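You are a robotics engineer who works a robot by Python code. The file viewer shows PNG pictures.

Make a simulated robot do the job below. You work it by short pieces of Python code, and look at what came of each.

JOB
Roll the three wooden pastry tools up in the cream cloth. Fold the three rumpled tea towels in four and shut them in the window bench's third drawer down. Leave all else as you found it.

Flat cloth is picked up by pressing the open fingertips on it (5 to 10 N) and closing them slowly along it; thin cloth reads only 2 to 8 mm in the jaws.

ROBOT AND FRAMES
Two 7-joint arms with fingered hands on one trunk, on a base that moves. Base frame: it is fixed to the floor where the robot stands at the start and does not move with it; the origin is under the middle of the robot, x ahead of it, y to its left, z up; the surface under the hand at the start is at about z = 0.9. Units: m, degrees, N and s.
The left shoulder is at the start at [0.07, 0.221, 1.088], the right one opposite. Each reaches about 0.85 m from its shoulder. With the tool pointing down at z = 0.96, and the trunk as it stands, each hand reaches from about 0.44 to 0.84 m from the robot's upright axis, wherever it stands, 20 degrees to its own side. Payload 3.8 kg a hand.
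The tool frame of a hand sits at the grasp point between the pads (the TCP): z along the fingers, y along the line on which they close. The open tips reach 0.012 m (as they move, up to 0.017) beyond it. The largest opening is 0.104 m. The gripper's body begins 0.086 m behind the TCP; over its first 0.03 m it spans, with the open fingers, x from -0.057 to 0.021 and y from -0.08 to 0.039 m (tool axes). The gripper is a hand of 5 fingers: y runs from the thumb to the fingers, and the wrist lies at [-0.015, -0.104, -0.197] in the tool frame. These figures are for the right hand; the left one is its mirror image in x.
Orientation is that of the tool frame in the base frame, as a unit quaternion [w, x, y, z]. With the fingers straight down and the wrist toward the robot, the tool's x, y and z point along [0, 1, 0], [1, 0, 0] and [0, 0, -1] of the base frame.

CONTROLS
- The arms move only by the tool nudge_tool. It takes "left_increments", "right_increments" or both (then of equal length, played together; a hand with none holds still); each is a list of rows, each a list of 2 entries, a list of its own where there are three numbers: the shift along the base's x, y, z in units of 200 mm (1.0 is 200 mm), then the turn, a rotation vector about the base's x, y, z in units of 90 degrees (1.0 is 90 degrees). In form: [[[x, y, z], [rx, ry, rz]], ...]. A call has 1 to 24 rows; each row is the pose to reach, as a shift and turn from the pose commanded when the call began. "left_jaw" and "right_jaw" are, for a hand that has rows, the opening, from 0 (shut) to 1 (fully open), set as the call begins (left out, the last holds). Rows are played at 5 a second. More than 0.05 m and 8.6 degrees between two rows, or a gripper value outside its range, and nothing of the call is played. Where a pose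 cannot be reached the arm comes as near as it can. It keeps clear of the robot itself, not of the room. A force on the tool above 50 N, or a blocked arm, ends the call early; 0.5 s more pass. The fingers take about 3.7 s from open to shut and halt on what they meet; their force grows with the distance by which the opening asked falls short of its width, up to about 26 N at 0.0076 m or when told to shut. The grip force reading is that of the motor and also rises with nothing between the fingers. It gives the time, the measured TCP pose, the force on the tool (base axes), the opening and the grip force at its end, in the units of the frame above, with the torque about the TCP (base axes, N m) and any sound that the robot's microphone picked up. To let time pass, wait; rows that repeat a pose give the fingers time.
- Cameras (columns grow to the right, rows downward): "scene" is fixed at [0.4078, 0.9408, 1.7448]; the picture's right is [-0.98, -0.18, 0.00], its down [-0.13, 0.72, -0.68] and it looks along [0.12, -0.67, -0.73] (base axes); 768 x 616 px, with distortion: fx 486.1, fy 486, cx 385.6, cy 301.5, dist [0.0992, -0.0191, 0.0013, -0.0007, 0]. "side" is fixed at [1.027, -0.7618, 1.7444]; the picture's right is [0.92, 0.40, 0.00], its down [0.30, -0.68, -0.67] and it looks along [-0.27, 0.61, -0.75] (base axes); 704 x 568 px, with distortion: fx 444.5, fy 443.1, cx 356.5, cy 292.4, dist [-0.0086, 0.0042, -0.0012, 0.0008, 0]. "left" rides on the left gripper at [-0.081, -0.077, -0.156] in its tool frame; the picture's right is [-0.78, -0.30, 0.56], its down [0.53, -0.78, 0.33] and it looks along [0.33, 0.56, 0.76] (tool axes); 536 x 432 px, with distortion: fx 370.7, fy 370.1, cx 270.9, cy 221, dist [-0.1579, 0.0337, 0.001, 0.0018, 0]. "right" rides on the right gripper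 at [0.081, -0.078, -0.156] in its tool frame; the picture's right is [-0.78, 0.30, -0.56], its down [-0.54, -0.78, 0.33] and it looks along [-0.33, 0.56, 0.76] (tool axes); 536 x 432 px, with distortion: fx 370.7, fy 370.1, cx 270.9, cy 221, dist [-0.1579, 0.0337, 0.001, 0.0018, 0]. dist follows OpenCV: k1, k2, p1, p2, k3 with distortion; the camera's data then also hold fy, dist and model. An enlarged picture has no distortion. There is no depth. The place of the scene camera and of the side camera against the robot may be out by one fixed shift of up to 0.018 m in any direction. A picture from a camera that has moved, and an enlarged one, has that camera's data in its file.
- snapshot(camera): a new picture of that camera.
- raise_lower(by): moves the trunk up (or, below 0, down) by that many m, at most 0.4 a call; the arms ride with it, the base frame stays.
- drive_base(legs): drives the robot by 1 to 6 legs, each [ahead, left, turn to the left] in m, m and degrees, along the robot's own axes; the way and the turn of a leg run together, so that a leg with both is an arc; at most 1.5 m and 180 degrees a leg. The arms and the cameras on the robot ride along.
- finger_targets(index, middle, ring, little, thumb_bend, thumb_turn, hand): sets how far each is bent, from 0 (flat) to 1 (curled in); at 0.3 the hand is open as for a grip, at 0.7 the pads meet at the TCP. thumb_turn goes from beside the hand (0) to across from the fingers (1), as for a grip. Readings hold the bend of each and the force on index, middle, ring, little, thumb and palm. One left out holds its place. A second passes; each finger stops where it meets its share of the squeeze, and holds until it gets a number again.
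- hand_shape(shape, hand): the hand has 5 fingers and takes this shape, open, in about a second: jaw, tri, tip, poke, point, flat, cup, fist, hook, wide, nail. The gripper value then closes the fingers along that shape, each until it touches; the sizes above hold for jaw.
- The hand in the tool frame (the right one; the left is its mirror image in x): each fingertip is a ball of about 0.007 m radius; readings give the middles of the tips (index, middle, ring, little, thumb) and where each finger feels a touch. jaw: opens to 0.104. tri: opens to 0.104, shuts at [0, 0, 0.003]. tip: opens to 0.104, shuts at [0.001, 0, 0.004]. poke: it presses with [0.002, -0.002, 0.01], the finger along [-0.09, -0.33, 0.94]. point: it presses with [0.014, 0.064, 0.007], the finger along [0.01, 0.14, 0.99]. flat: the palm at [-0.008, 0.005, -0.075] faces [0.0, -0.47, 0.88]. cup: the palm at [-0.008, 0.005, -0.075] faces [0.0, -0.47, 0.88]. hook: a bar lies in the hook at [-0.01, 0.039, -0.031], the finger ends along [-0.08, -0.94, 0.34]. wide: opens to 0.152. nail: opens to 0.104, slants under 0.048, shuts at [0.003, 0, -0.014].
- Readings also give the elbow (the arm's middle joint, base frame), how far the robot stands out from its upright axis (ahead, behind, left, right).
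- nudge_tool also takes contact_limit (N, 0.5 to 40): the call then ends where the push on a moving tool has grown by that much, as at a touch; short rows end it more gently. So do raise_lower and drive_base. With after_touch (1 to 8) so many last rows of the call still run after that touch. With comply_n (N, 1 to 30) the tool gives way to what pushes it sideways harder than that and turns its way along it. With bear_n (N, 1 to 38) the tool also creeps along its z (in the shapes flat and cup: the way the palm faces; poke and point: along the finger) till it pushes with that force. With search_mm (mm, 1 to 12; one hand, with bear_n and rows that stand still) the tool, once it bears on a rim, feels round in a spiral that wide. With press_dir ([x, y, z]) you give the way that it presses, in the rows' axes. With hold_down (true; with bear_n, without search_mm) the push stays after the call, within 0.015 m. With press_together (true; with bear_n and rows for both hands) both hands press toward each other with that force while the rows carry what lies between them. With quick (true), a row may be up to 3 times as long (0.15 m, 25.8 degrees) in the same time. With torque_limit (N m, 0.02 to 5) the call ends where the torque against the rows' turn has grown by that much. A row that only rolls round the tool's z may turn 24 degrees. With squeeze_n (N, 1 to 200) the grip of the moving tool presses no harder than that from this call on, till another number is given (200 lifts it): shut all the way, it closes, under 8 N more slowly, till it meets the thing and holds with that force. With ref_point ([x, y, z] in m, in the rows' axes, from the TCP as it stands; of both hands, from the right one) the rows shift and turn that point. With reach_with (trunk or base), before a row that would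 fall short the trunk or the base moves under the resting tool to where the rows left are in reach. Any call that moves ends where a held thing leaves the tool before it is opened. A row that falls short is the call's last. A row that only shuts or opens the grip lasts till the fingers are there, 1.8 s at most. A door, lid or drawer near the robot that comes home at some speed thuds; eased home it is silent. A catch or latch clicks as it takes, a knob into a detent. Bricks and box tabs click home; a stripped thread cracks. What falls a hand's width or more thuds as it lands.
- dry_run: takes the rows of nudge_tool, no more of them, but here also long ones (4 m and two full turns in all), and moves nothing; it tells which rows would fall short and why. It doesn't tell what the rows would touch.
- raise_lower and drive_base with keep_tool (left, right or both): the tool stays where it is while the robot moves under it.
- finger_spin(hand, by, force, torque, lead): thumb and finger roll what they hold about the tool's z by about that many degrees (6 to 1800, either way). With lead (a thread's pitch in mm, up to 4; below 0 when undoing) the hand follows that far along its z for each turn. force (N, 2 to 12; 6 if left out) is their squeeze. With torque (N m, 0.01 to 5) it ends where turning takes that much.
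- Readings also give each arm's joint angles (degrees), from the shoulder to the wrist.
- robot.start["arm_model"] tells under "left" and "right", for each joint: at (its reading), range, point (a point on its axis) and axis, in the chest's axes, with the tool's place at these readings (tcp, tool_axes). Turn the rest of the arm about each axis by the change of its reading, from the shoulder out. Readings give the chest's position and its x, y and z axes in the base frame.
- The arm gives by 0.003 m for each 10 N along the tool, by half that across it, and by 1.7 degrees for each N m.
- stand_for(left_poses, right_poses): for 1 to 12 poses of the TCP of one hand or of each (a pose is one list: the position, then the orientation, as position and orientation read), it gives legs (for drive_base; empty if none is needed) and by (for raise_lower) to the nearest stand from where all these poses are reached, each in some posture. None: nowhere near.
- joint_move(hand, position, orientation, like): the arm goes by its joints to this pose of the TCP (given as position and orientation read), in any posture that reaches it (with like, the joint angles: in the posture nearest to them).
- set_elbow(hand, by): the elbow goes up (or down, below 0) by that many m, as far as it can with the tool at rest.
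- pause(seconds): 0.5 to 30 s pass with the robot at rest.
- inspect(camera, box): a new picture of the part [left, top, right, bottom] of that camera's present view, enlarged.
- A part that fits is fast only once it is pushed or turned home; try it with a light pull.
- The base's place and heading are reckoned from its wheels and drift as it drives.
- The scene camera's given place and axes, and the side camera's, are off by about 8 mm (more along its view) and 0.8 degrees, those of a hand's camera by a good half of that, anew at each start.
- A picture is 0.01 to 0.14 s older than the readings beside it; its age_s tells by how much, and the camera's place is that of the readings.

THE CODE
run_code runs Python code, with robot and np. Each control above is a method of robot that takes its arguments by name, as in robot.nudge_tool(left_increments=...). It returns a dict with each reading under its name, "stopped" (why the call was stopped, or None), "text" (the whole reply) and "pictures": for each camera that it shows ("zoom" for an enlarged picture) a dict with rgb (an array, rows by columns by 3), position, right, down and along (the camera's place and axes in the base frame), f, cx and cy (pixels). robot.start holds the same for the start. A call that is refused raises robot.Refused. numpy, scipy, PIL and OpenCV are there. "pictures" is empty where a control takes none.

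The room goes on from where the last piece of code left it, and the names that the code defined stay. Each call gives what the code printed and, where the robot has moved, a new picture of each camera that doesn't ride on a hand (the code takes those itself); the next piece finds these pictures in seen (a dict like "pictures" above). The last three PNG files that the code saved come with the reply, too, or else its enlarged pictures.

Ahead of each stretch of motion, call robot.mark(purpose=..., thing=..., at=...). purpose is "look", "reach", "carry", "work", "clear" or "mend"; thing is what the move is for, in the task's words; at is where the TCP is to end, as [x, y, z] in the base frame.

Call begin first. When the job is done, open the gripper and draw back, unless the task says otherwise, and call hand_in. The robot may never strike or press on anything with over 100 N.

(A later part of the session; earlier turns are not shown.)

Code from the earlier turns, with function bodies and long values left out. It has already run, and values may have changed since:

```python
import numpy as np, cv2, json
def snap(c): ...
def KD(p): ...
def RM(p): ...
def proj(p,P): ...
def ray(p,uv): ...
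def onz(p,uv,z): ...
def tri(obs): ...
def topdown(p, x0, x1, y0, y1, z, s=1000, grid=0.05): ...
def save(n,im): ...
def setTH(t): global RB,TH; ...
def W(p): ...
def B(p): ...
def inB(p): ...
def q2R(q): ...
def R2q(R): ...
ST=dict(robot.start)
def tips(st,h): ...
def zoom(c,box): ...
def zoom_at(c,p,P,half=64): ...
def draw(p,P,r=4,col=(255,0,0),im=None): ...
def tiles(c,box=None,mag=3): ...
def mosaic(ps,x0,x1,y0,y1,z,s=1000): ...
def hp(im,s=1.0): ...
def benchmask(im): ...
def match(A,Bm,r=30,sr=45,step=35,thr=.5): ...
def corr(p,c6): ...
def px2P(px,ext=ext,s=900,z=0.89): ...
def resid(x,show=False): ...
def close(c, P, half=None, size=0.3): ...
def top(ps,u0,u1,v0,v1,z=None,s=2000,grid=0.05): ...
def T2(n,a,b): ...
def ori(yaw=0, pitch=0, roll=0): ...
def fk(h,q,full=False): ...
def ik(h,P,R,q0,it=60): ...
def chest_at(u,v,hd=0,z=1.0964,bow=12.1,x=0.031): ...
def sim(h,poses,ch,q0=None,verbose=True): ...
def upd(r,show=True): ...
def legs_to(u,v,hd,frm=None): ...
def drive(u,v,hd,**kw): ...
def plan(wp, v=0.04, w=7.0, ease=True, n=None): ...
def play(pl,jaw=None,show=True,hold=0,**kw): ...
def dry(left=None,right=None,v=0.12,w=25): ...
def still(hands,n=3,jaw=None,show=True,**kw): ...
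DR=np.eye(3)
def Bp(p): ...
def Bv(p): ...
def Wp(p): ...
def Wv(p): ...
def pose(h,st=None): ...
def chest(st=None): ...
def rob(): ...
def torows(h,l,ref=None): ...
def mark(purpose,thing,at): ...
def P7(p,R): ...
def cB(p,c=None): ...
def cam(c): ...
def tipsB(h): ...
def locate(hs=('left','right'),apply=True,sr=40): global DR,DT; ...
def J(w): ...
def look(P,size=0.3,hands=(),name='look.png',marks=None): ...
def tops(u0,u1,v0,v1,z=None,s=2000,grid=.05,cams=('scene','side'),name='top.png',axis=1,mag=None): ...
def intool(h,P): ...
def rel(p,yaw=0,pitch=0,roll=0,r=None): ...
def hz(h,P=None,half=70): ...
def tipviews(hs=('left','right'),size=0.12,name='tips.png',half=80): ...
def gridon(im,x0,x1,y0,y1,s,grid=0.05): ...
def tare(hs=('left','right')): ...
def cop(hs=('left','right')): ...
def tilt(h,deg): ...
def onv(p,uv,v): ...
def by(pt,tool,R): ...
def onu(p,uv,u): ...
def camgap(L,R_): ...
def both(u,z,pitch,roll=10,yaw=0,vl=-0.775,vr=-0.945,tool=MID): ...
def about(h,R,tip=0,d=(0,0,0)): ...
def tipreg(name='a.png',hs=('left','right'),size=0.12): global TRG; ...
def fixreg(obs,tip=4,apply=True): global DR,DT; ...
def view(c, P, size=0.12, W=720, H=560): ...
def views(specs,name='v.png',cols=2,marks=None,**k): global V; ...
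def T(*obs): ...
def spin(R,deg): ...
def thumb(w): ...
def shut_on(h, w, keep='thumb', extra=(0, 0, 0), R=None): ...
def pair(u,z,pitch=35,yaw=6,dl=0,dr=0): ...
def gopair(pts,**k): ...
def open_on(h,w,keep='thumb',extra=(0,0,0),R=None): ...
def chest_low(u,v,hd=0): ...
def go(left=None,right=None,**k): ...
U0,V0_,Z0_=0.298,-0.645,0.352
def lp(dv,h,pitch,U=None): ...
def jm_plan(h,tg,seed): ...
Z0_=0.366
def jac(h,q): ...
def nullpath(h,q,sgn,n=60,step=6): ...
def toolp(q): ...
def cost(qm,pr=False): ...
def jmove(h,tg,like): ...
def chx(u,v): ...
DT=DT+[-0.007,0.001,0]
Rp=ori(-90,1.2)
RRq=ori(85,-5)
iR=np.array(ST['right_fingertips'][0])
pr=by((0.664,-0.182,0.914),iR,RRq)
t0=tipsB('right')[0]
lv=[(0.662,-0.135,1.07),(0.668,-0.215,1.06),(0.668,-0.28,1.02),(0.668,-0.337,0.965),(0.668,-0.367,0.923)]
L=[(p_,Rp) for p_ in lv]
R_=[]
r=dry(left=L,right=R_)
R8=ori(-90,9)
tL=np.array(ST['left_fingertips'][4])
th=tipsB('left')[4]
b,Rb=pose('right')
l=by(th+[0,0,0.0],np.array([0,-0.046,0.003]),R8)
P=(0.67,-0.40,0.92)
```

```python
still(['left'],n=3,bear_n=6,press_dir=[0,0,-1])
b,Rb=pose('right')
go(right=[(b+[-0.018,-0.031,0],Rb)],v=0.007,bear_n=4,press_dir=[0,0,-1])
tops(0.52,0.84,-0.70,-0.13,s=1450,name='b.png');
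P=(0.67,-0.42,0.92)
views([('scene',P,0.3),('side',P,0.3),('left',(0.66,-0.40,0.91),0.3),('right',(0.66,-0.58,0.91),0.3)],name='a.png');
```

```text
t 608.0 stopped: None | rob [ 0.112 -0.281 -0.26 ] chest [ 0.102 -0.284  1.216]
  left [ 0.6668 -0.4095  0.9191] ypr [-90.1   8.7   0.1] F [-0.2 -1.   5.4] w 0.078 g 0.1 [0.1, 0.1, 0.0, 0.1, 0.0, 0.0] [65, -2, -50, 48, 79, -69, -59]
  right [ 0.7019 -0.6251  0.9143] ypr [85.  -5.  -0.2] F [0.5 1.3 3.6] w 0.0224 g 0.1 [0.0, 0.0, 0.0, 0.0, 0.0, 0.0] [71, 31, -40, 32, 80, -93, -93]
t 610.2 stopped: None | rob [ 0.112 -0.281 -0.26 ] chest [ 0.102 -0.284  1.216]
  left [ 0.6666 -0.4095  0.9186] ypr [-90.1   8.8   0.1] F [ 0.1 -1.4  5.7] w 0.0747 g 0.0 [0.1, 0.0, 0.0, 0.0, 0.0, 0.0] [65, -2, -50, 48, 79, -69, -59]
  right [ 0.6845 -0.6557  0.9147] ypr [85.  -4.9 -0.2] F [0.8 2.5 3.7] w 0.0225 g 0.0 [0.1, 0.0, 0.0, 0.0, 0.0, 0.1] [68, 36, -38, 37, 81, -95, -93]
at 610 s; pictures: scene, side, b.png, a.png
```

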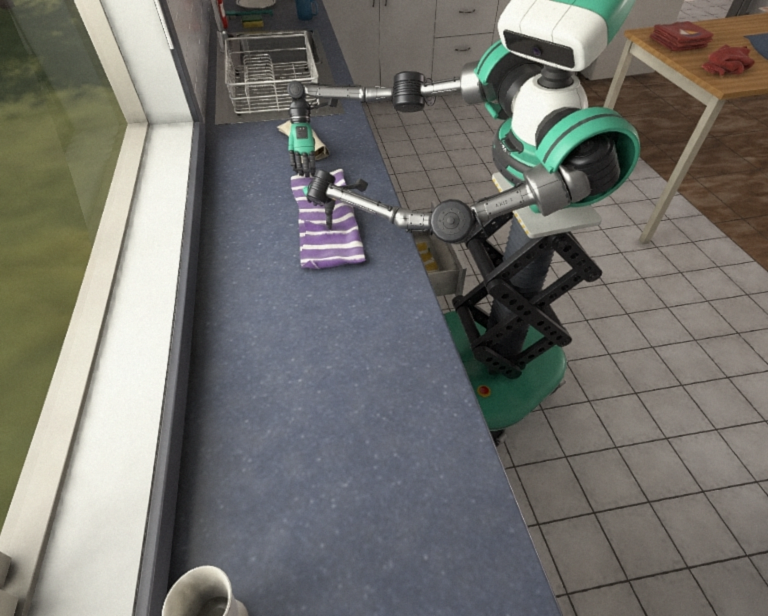

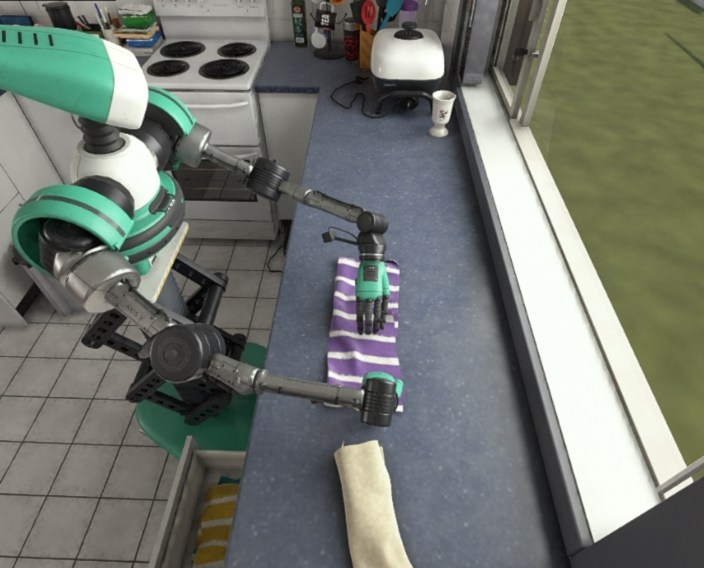

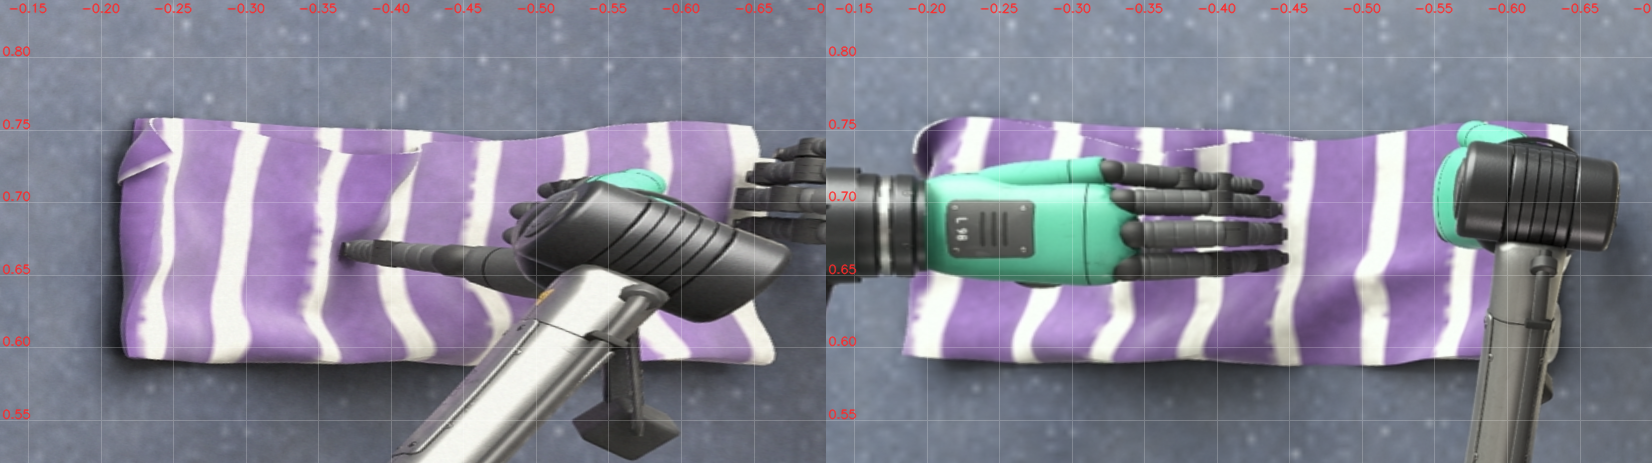

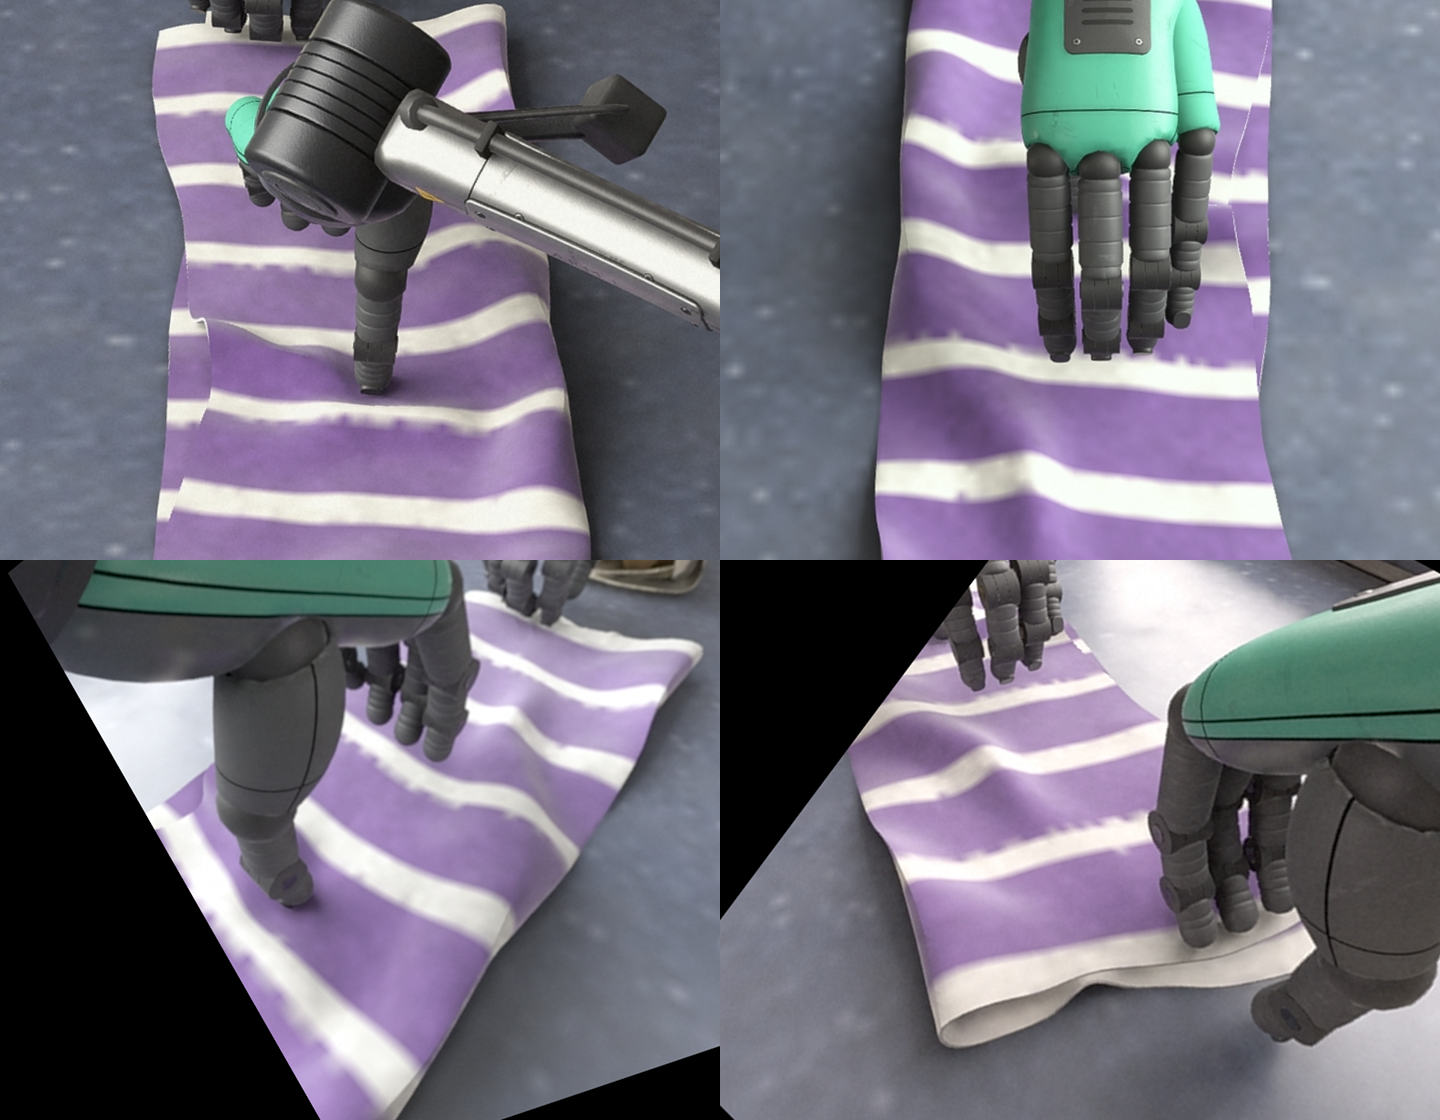

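```python
P=(0.675,-0.22,0.912)
views([('scene',P,0.2),('side',P,0.2),('scene',(0.73,-0.22,0.912),0.09),('scene',(0.61,-0.22,0.912),0.09)],name='a.png');
```

```text
at 610 s; pictures: a.png
```

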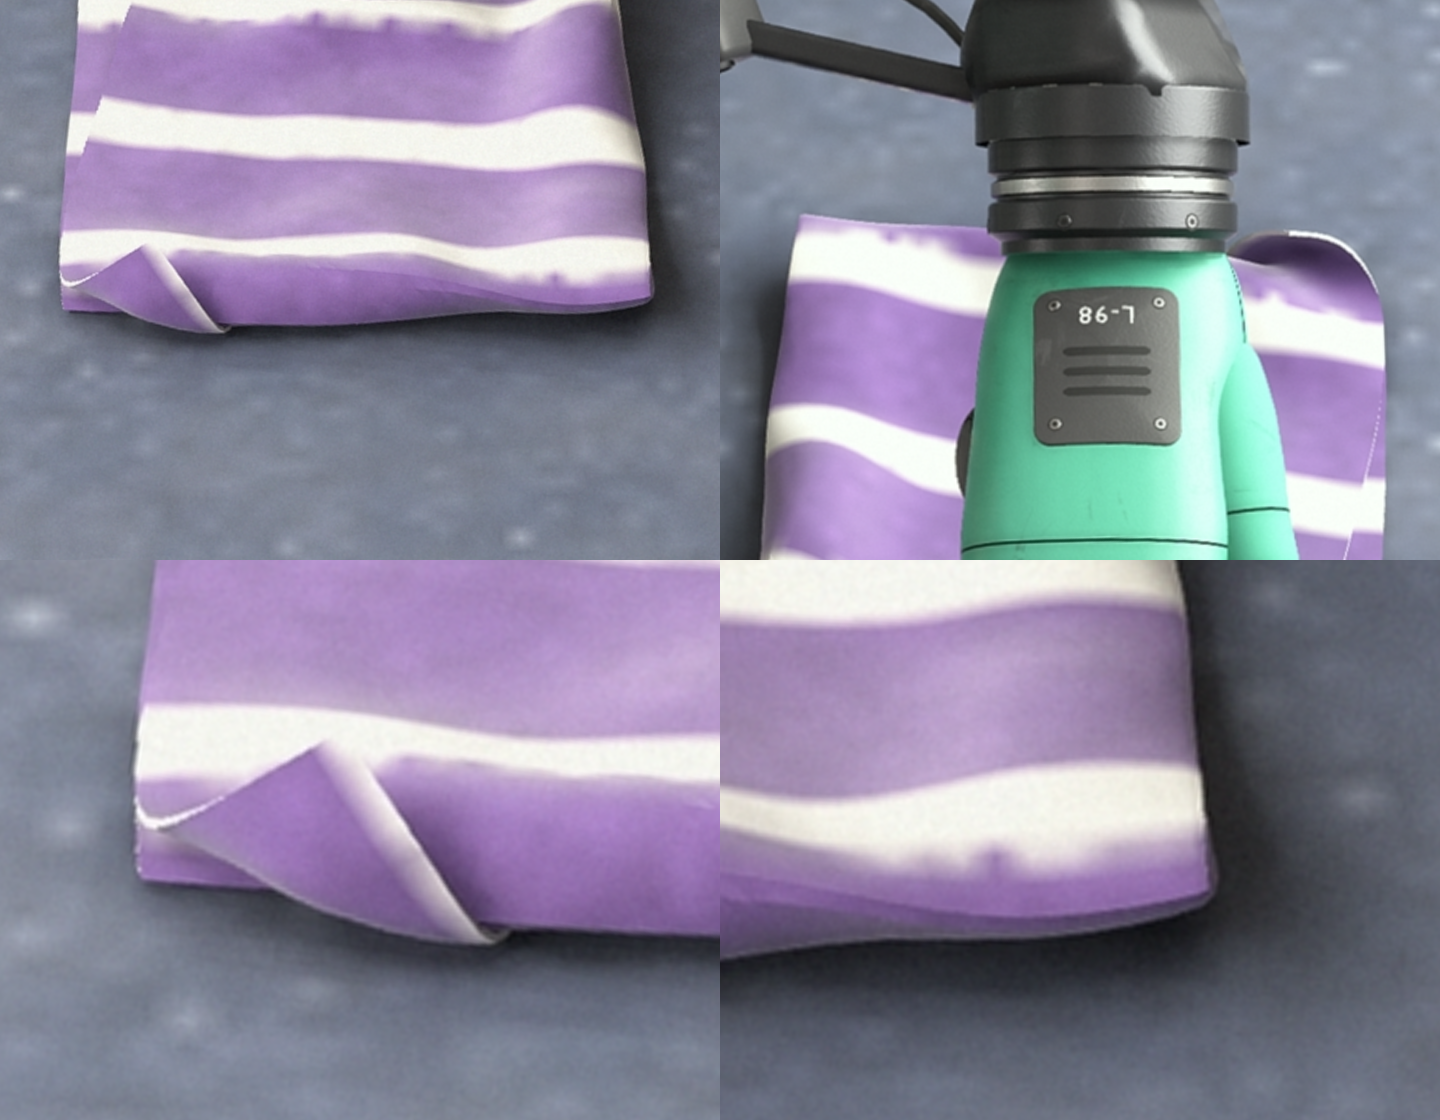

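```python
b,Rb=pose('right'); th=tipsB('left')[4]
l=by(th+[0,0,0.001],np.array(ST['left_fingertips'][4]),Rp)
R_=[(b+[0,0,0.03],Rb),([0.70,-0.64,1.0],ori(55,5)),([0.72,-0.64,1.03],ori(20,20))]
mark('clear','purple tea towel',R_[-1][0])
go(right=R_,v=0.025)
mark('reach','purple tea towel',l[0])
go(left=[l],v=0.004)
still(['left'],n=4,bear_n=8,press_dir=[0,0,-1])
print(tipsB('left').round(4))
tops(0.52,0.84,-0.70,-0.13,s=1450,name='b.png');
P=(0.667,-0.41,0.91)
views([('scene',P,0.2),('side',P,0.2)],name='a.png');
```

```text
t 613.5 stopped: None | rob [ 0.112 -0.281 -0.26 ] chest [ 0.102 -0.285  1.216]
  left [ 0.6668 -0.41    0.919 ] ypr [-90.1   8.7   0.1] F [ 0.2 -0.8  5.5] w 0.0783 g 0.1 [0.0, 0.0, 0.0, 0.0, 0.0, 0.1] [65, -2, -50, 48, 79, -69, -59]
  right [ 0.7188 -0.641   1.0274] ypr [20.1 20.2  0.2] F [ 0.7  0.9 -0.5] w 0.022 g 0.1 [0.0, 0.0, 0.0, 0.1, 0.0, 0.0] [37, 57, -18, 91, 71, -52, -11]
t 614.4 stopped: None | rob [ 0.111 -0.281 -0.26 ] chest [ 0.102 -0.285  1.216]
  left [ 0.6662 -0.4113  0.9127] ypr [-90.2   1.6  -0.2] F [ 0.2 -1.3  5. ] w 0.0742 g 0.1 [0.1, 0.0, 0.0, 0.1, 0.0, 0.0] [70, -4, -57, 43, 80, -70, -56]
  right [ 0.7193 -0.6411  1.0279] ypr [20.2 19.9  0.2] F [1.  0.6 0.2] w 0.022 g 0.1 [0.0, 0.1, 0.0, 0.0, 0.0, 0.0] [37, 57, -18, 91, 71, -52, -11]
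t 615.3 stopped: None | rob [ 0.112 -0.281 -0.26 ] chest [ 0.102 -0.285  1.216]
  left [ 0.6666 -0.4116  0.9128] ypr [-89.7   1.3  -0. ] F [ 0.9 -2.   7.5] w 0.0772 g 0.0 [0.0, 0.0, 0.1, 0.1, 0.0, 0.0] [70, -4, -57, 44, 79, -70, -55]
  right [ 0.719  -0.6411  1.0276] ypr [20.1 19.9  0.2] F [1.  0.7 0. ] w 0.022 g 0.1 [0.0, 0.1, 0.0, 0.0, 0.0, 0.0] [37, 57, -18, 91, 71, -52, -11]
[[ 0.6608 -0.4577  0.9096]
 [ 0.6776 -0.4565  0.9097]
 [ 0.6949 -0.4575  0.9137]
 [ 0.709  -0.457   0.9275]
 [ 0.6672 -0.3656  0.9087]]
at 615 s; pictures: scene, side, b.png, a.png
```

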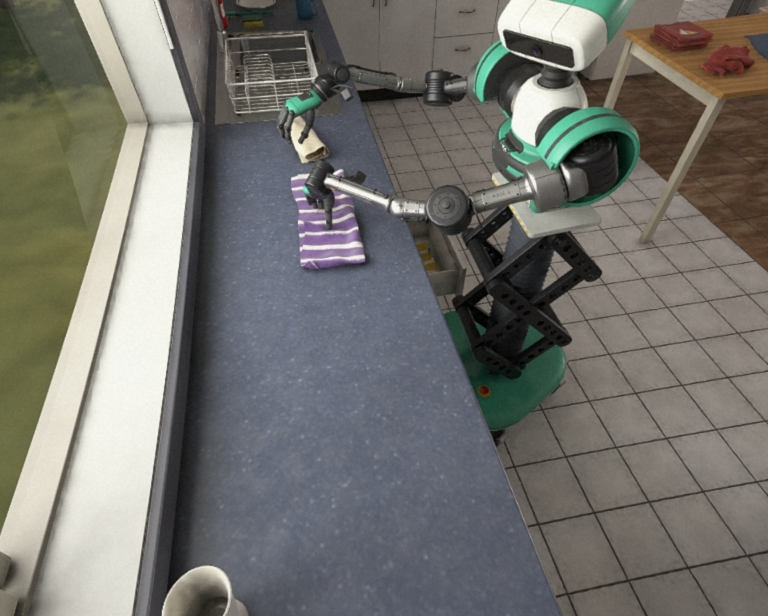

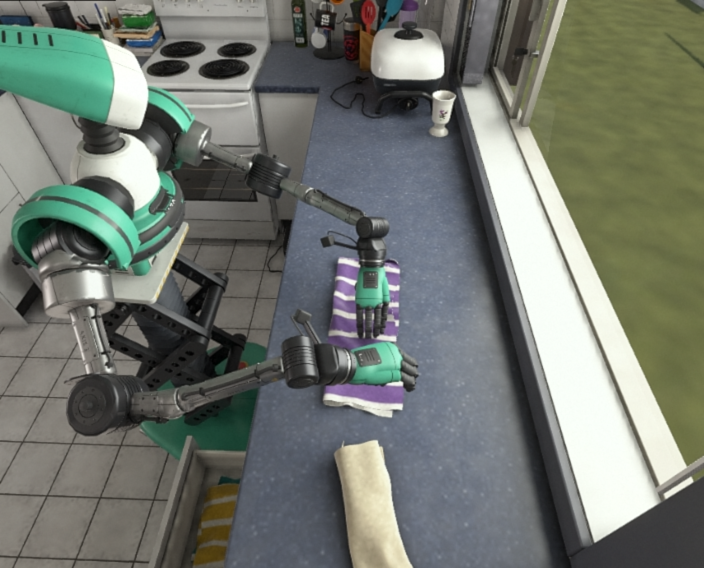

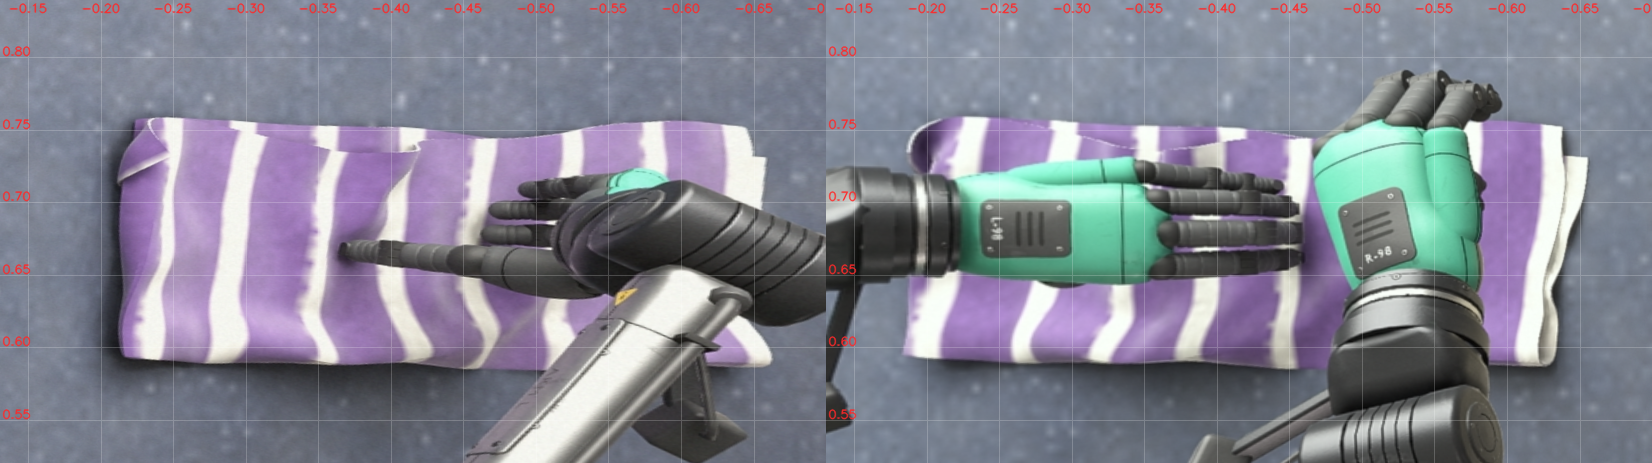

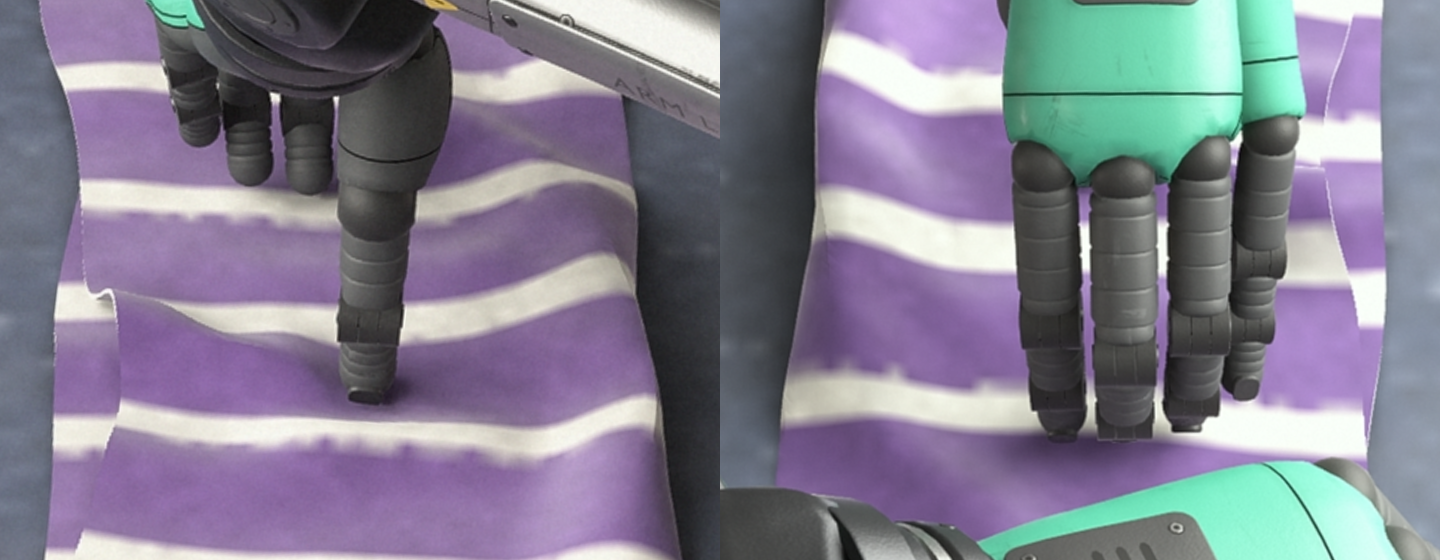

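```python
a,_=pose('left'); Rp2=ori(-90,0.7)
mark('work','purple tea towel',a)
go(left=[(a,Rp2)],n=2,ease=False,hold=1,bear_n=8,press_dir=[0,0,-1],show=False)
print(tipsB('left').round(4)[[0,1,4]],ST['left_width'])
still(['left'],n=8,jaw={'left':0},bear_n=7,press_dir=[0,0,-1],squeeze_n=24)
if ST['left_width']>0.012: still(['left'],n=3,bear_n=7,press_dir=[0,0,-1])
P=(0.667,-0.41,0.92)
views([('scene',P,0.3),('side',P,0.3),('left',P,0.2),('scene',P,0.16)],name='a.png');
tops(0.52,0.84,-0.70,-0.13,s=1450,name='b.png');
```

```text
[[ 0.6606 -0.4575  0.9093]
 [ 0.6774 -0.4564  0.9094]
 [ 0.6658 -0.3656  0.9084]] 0.0772
t 620.9 stopped: None | rob [ 0.112 -0.281 -0.26 ] chest [ 0.102 -0.284  1.216]
  left [ 0.667  -0.4105  0.9136] ypr [-90.4   1.4   0.1] F [ 0.5 -0.3  7.1] w 0.0001 g 23.9 [0.1, 0.0, 0.0, 0.0, 0.1, 0.1] [70, -4, -57, 43, 80, -70, -56]
  right [ 0.719  -0.6408  1.0278] ypr [20.2 19.9  0.2] F [0.9 0.7 0.1] w 0.022 g 0.2 [0.0, 0.0, 0.0, 0.0, 0.1, 0.1] [37, 57, -18, 91, 71, -52, -11]
at 621 s; pictures: scene, side, a.png, b.png
```

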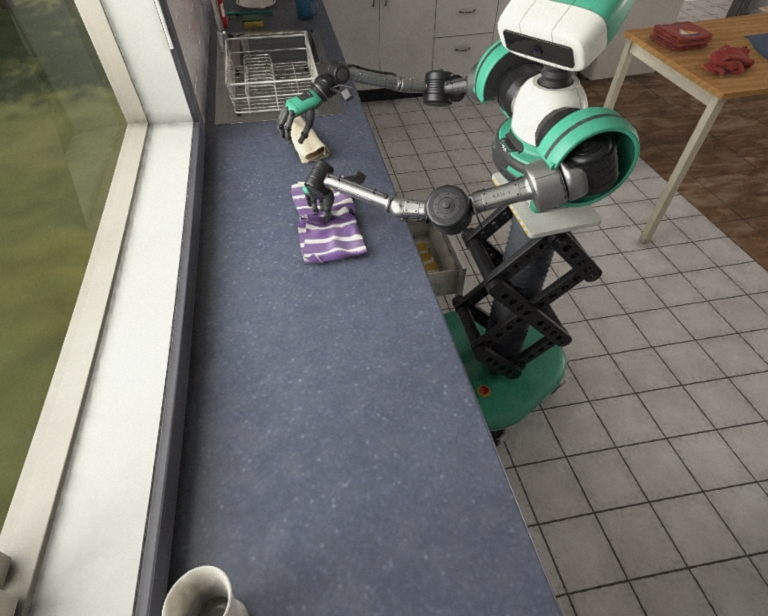

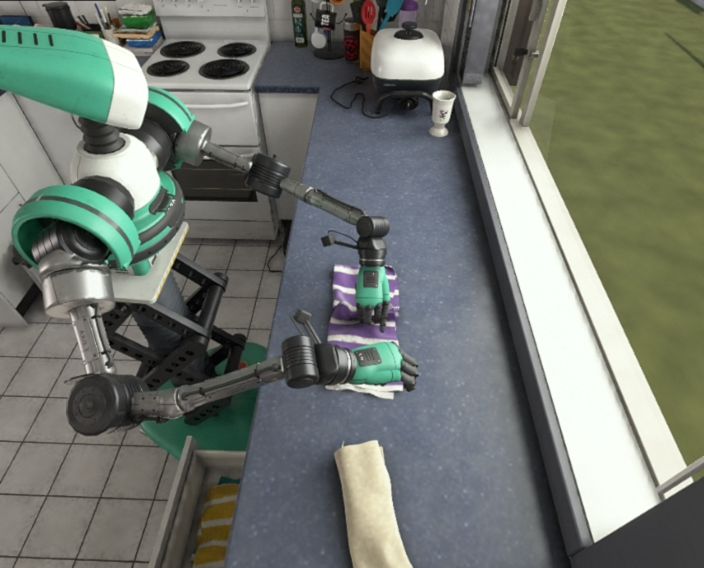

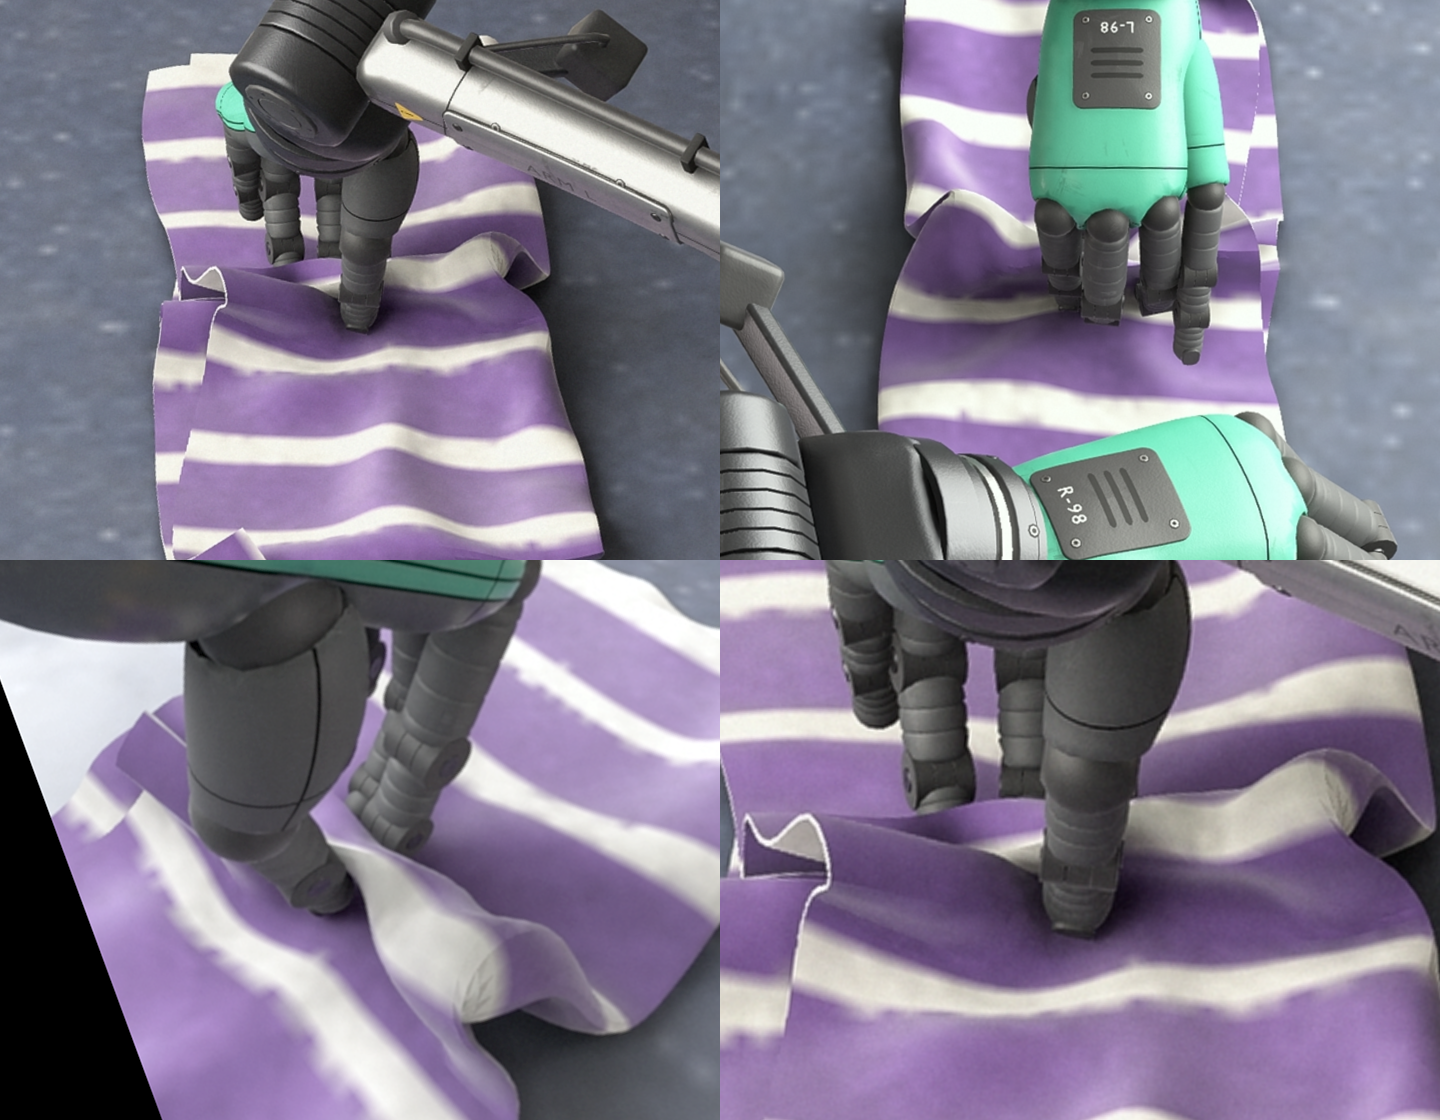

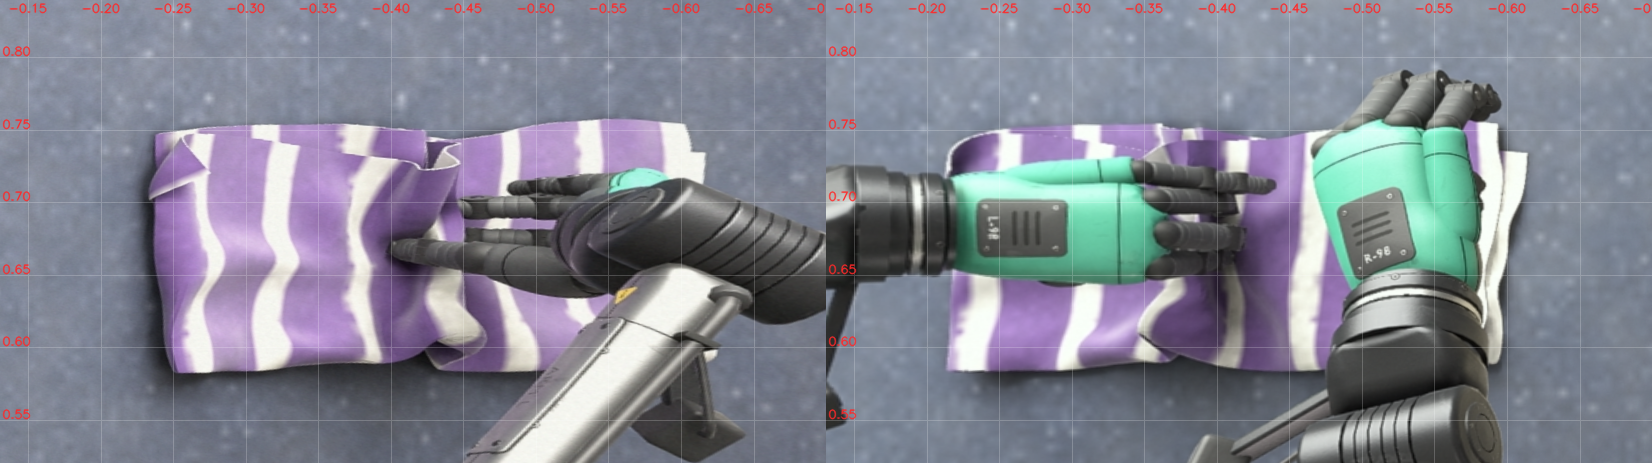

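```python
print(np.round(ST['left_fingertips'],3))
a,Ra=pose('left')
mark('carry','purple tea towel',(0.63,-0.33,1.15))
L=[(a+[0,0,0.04],Rp),([0.655,-0.40,1.04],Rp),([0.63,-0.37,1.15],ori(-90,3))]
r=dry(left=L)
if 'every row' in r['text']:
    go(left=L,v=0.022)
    print(np.round(ST['left_fingertips'],3))
    P=(0.63,-0.37,1.04)
    views([('scene',P,0.36),('side',P,0.36),('left',P,0.3),('scene',(0.64,-0.36,0.965),0.2)],name='a.png');
```

```text
[[-0.007  0.     0.003]
 [ 0.009 -0.     0.004]
 [ 0.028  0.001  0.001]
 [ 0.043  0.04  -0.012]
 [ 0.    -0.016  0.001]]
dry: every row is in reach
left fingertips at the last pose, as now bent (base frame): [[0.738, -0.122, 1.143], [0.752, -0.117, 1.142], [0.77, -0.11, 1.145], [0.798, -0.141, 1.16], [0.737, -0.105, 1.144]]
t 624.0 stopped: None | rob [ 0.111 -0.281 -0.26 ] chest [ 0.103 -0.284  1.216]
  left [ 0.63   -0.3698  1.1459] ypr [-89.6   2.8  -0.1] F [ 0.5 -0.4 -0.4] w 0.0 g 23.9 [0.0, 0.0, 0.0, 0.1, 0.0, 0.1] [88, 9, -55, 67, 93, -85, -34]
  right [ 0.7197 -0.6411  1.0272] ypr [20.1 19.9  0.2] F [1.  0.9 0. ] w 0.022 g 0.1 [0.0, 0.0, 0.0, 0.1, 0.0, 0.0] [37, 57, -18, 91, 72, -52, -11]
[[-0.007  0.     0.003]
 [ 0.009 -0.     0.004]
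 [ 0.028 -0.     0.   ]
 [ 0.043  0.04  -0.012]
 [ 0.    -0.015  0.002]]
at 625 s; pictures: scene, side, a.png
```

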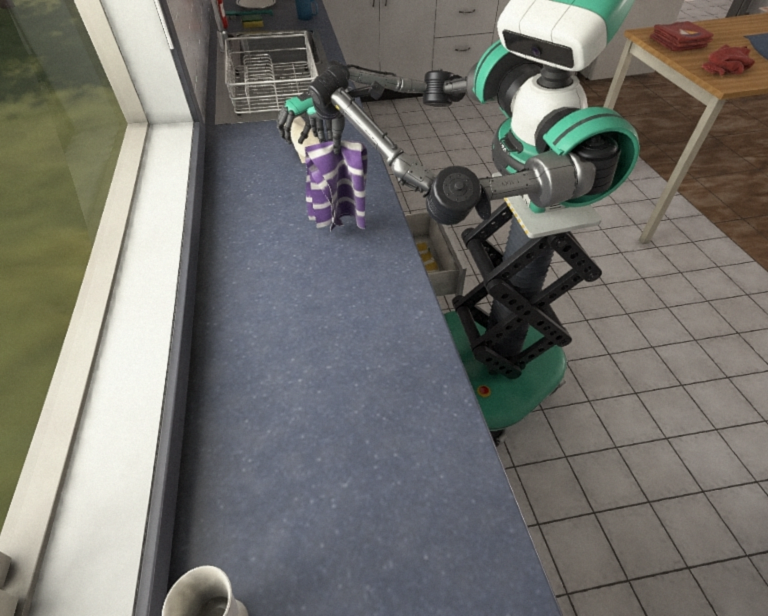

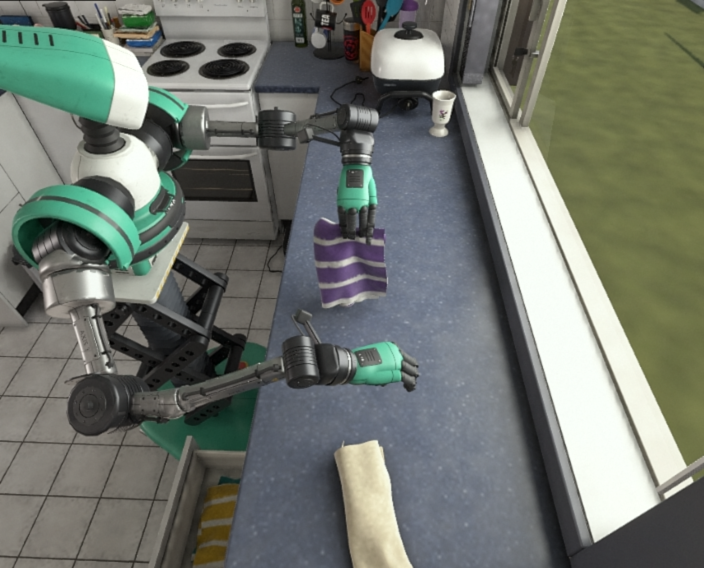

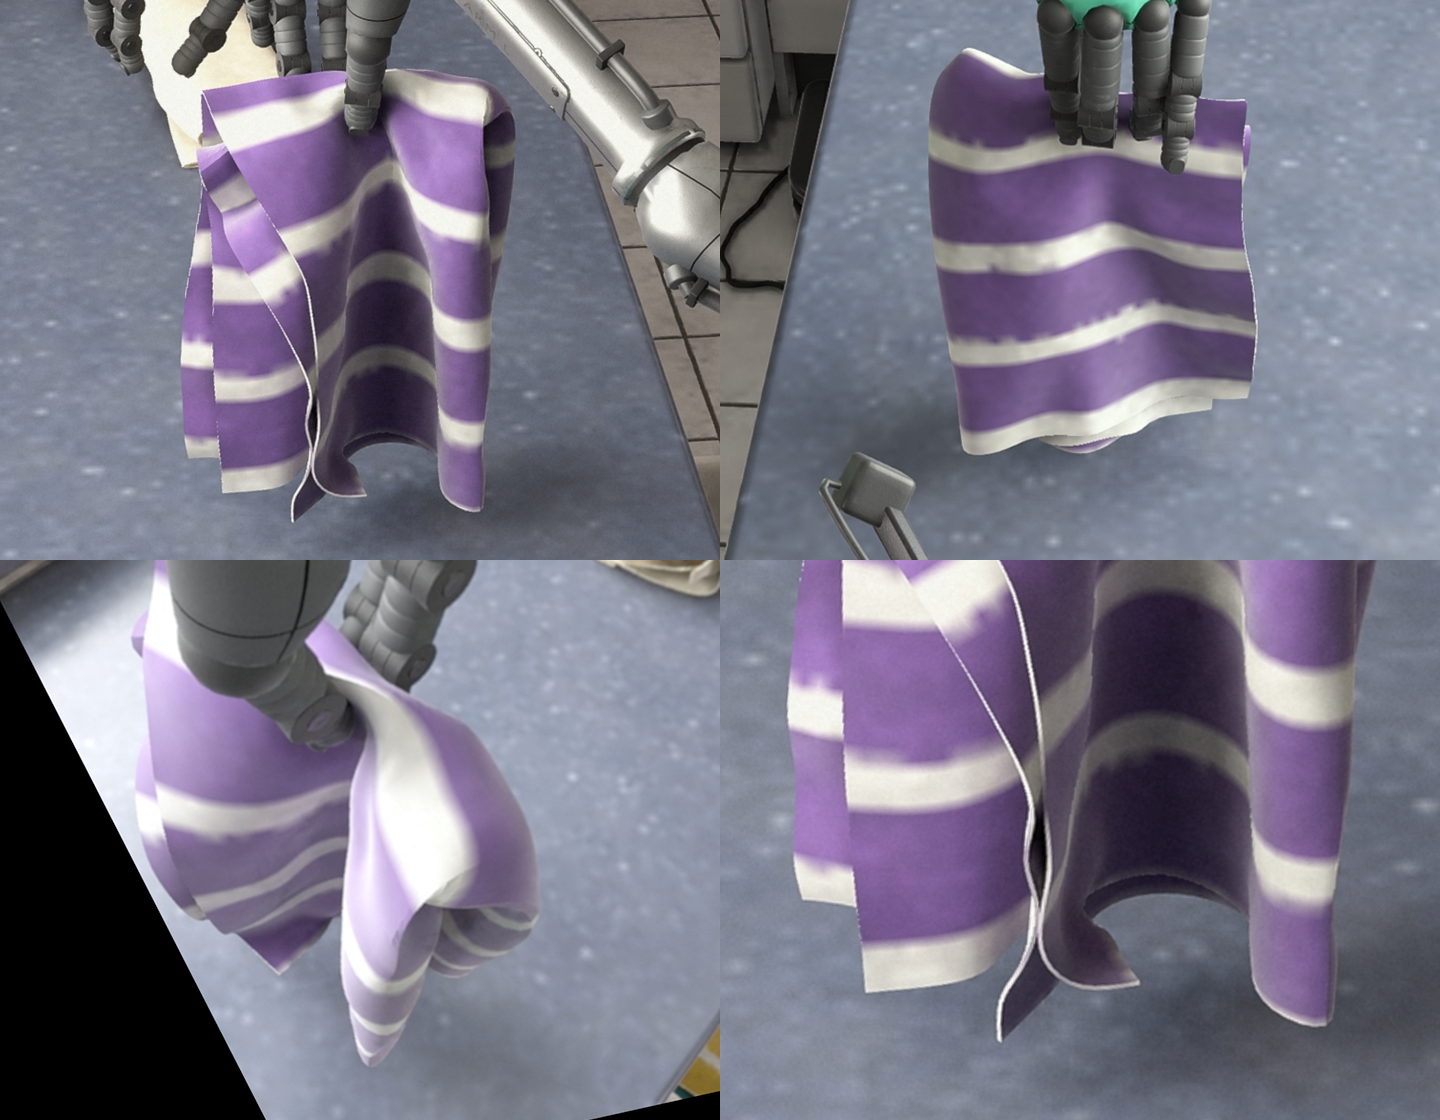

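```python
L=[rel((0.585,0.16,1.15),-90,3)]
r=dry(left=L)
if 'every row' in r['text']:
    mark('carry','purple tea towel',(0.30,-0.65,0.64))
    go(left=L,v=0.03)
    upd(robot.drive_base(legs=[legs_to(-0.10,-0.36,0),[-0.18,-0.514,0]]))
    upd(robot.raise_lower(by=-0.25))
    tipreg(hs=('left',))
```

```text
dry: every row is in reach
left fingertips at the last pose, as now bent (base frame): [[0.712, 0.132, 1.147], [0.726, 0.137, 1.146], [0.743, 0.144, 1.15], [0.771, 0.113, 1.164], [0.712, 0.148, 1.148]]
t 629.3 stopped: None | rob [ 0.112 -0.281 -0.26 ] chest [ 0.103 -0.284  1.216]
  left [ 0.6973 -0.123   1.1499] ypr [-90.3   2.7  -0. ] F [ 0.1 -0.7 -0.1] w 0.0 g 23.8 [0.1, 0.1, 0.1, 0.0, 0.0, 0.0] [90, 27, -50, 51, 100, -100, -62]
  right [ 0.7196 -0.6412  1.0267] ypr [20.1 19.8  0.2] F [0.9 1.1 0. ] w 0.022 g 0.1 [0.0, 0.1, 0.1, 0.0, 0.1, 0.0] [37, 57, -18, 91, 71, -52, -11]
t 635.1 stopped: None | rob [-0.293 -0.883 -0.56 ] chest [-0.3   -0.881  1.216]
  left [ 0.2943 -0.7209  1.1502] ypr [-90.5   2.7  -0.1] F [ 0.2 -0.4 -0.4] w 0.0 g 24.5 [0.1, 0.1, 0.0, 0.0, 0.1, 0.0] [90, 27, -50, 51, 100, -100, -62]
  right [ 0.3155 -1.239   1.0272] ypr [20.1 19.9  0.2] F [1.  0.7 0.1] w 0.022 g 0.0 [0.0, 0.0, 0.0, 0.0, 0.0, 0.0] [38, 57, -18, 91, 72, -52, -11]
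t 638.8 stopped: None | rob [-0.294 -0.883 -0.56 ] chest [-0.195 -0.881  0.936]
  left [ 0.2934 -0.72    0.902 ] ypr [-90.5   2.6  -0.2] F [ 0.5 -0.6 -0.5] w 0.0 g 23.8 [0.1, 0.0, 0.1, 0.0, 0.1, 0.1] [96, 28, -21, 84, 91, -115, -40]
  right [ 0.3151 -1.238   0.7791] ypr [19.8 19.7  0.1] F [0.9 0.7 0.2] w 0.022 g 0.1 [0.0, 0.0, 0.0, 0.1, 0.1, 0.0] [27, 66, 15, 114, 76, -57, -2]
at 639 s; pictures: scene, side, a.png
```

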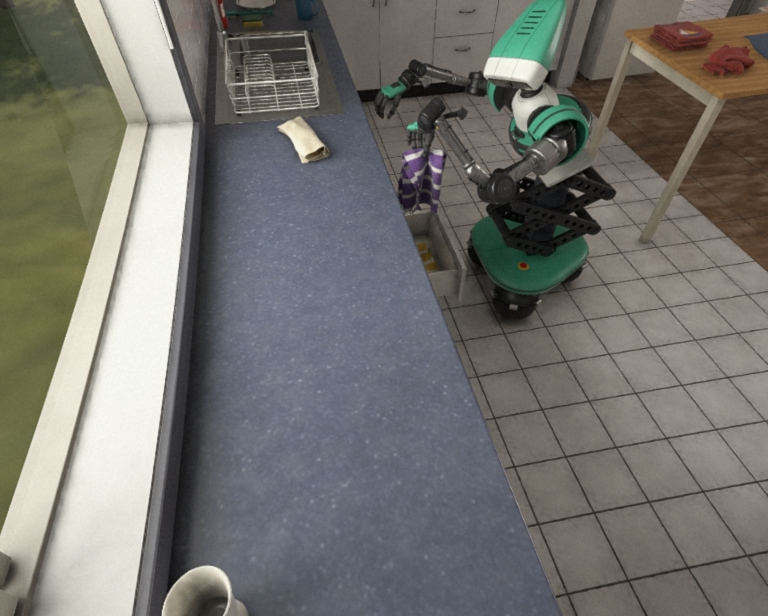

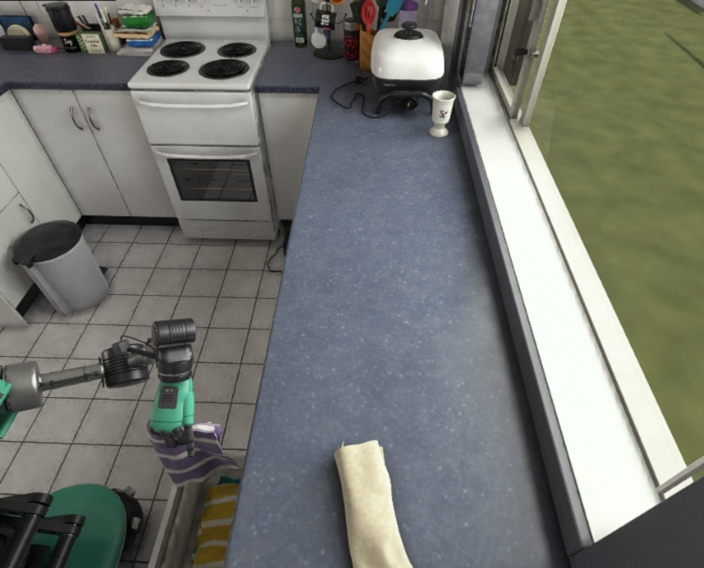

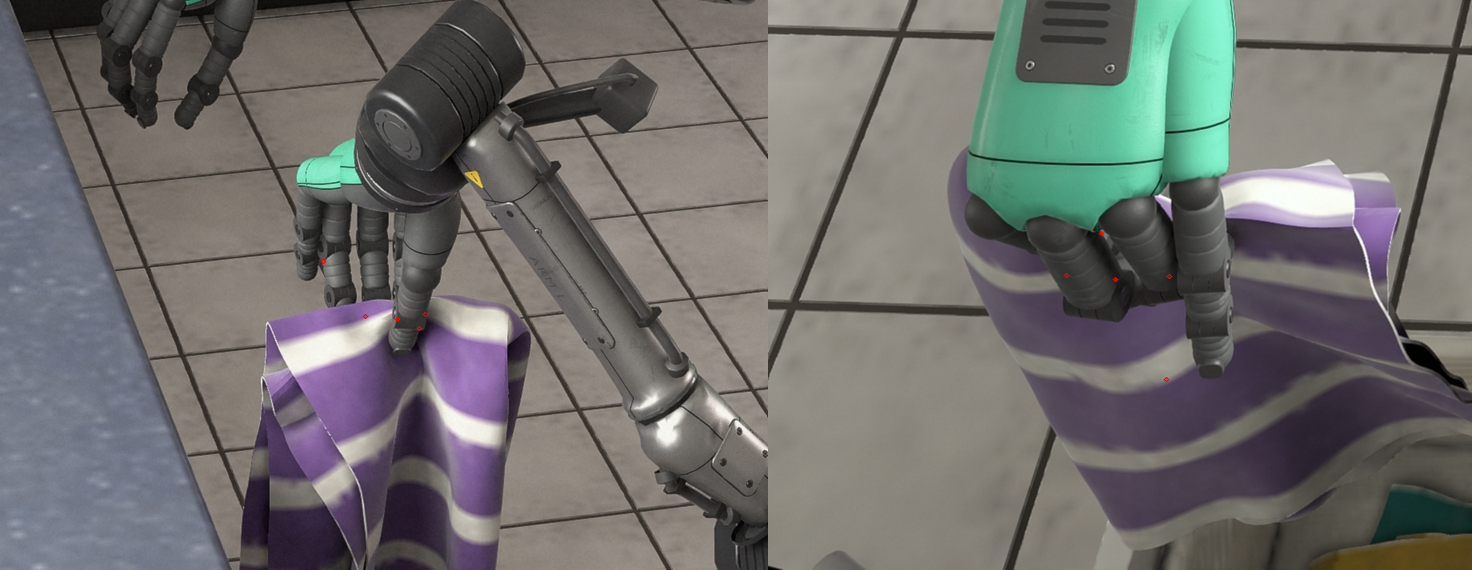

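```python
print(U0,V0_,Z0_,DT,DR)
print(pose('left'),pose('right'),rob())
r=robot.snapshot(camera='scene'); r2=robot.snapshot(camera='side')
from PIL import Image
Image.fromarray(r['pictures']['scene']['rgb']).save('/tmp/a.png')
Image.fromarray(r2['pictures']['side']['rgb']).save('/tmp/b.png')
print(r['text'][:1500])
```

```text
0.298 -0.645 0.366 [-0.02060009  0.01068774  0.        ] [[ 0.9998926  -0.01465596  0.        ]
 [ 0.01465596  0.9998926   0.        ]
 [ 0.          0.          1.        ]]
(array([ 0.2933995 , -0.72002795,  0.902     ]), array([[ 0.99994538, -0.0093213 , -0.00472747],
       [-0.00952856, -0.99890062, -0.04589933],
       [-0.00429444,  0.04594187, -0.99893488]])) (array([ 0.31509239, -1.2379819 ,  0.7791    ]), array([[-0.33858075,  0.88613151,  0.3164396 ],
       [ 0.94093484,  0.31808354,  0.11603659],
       [ 0.00216945,  0.3370368 , -0.94148897]])) [-0.29353792 -0.88337013 -0.56024506]
taken
at 641 s; pictures: a.png, b.png
```

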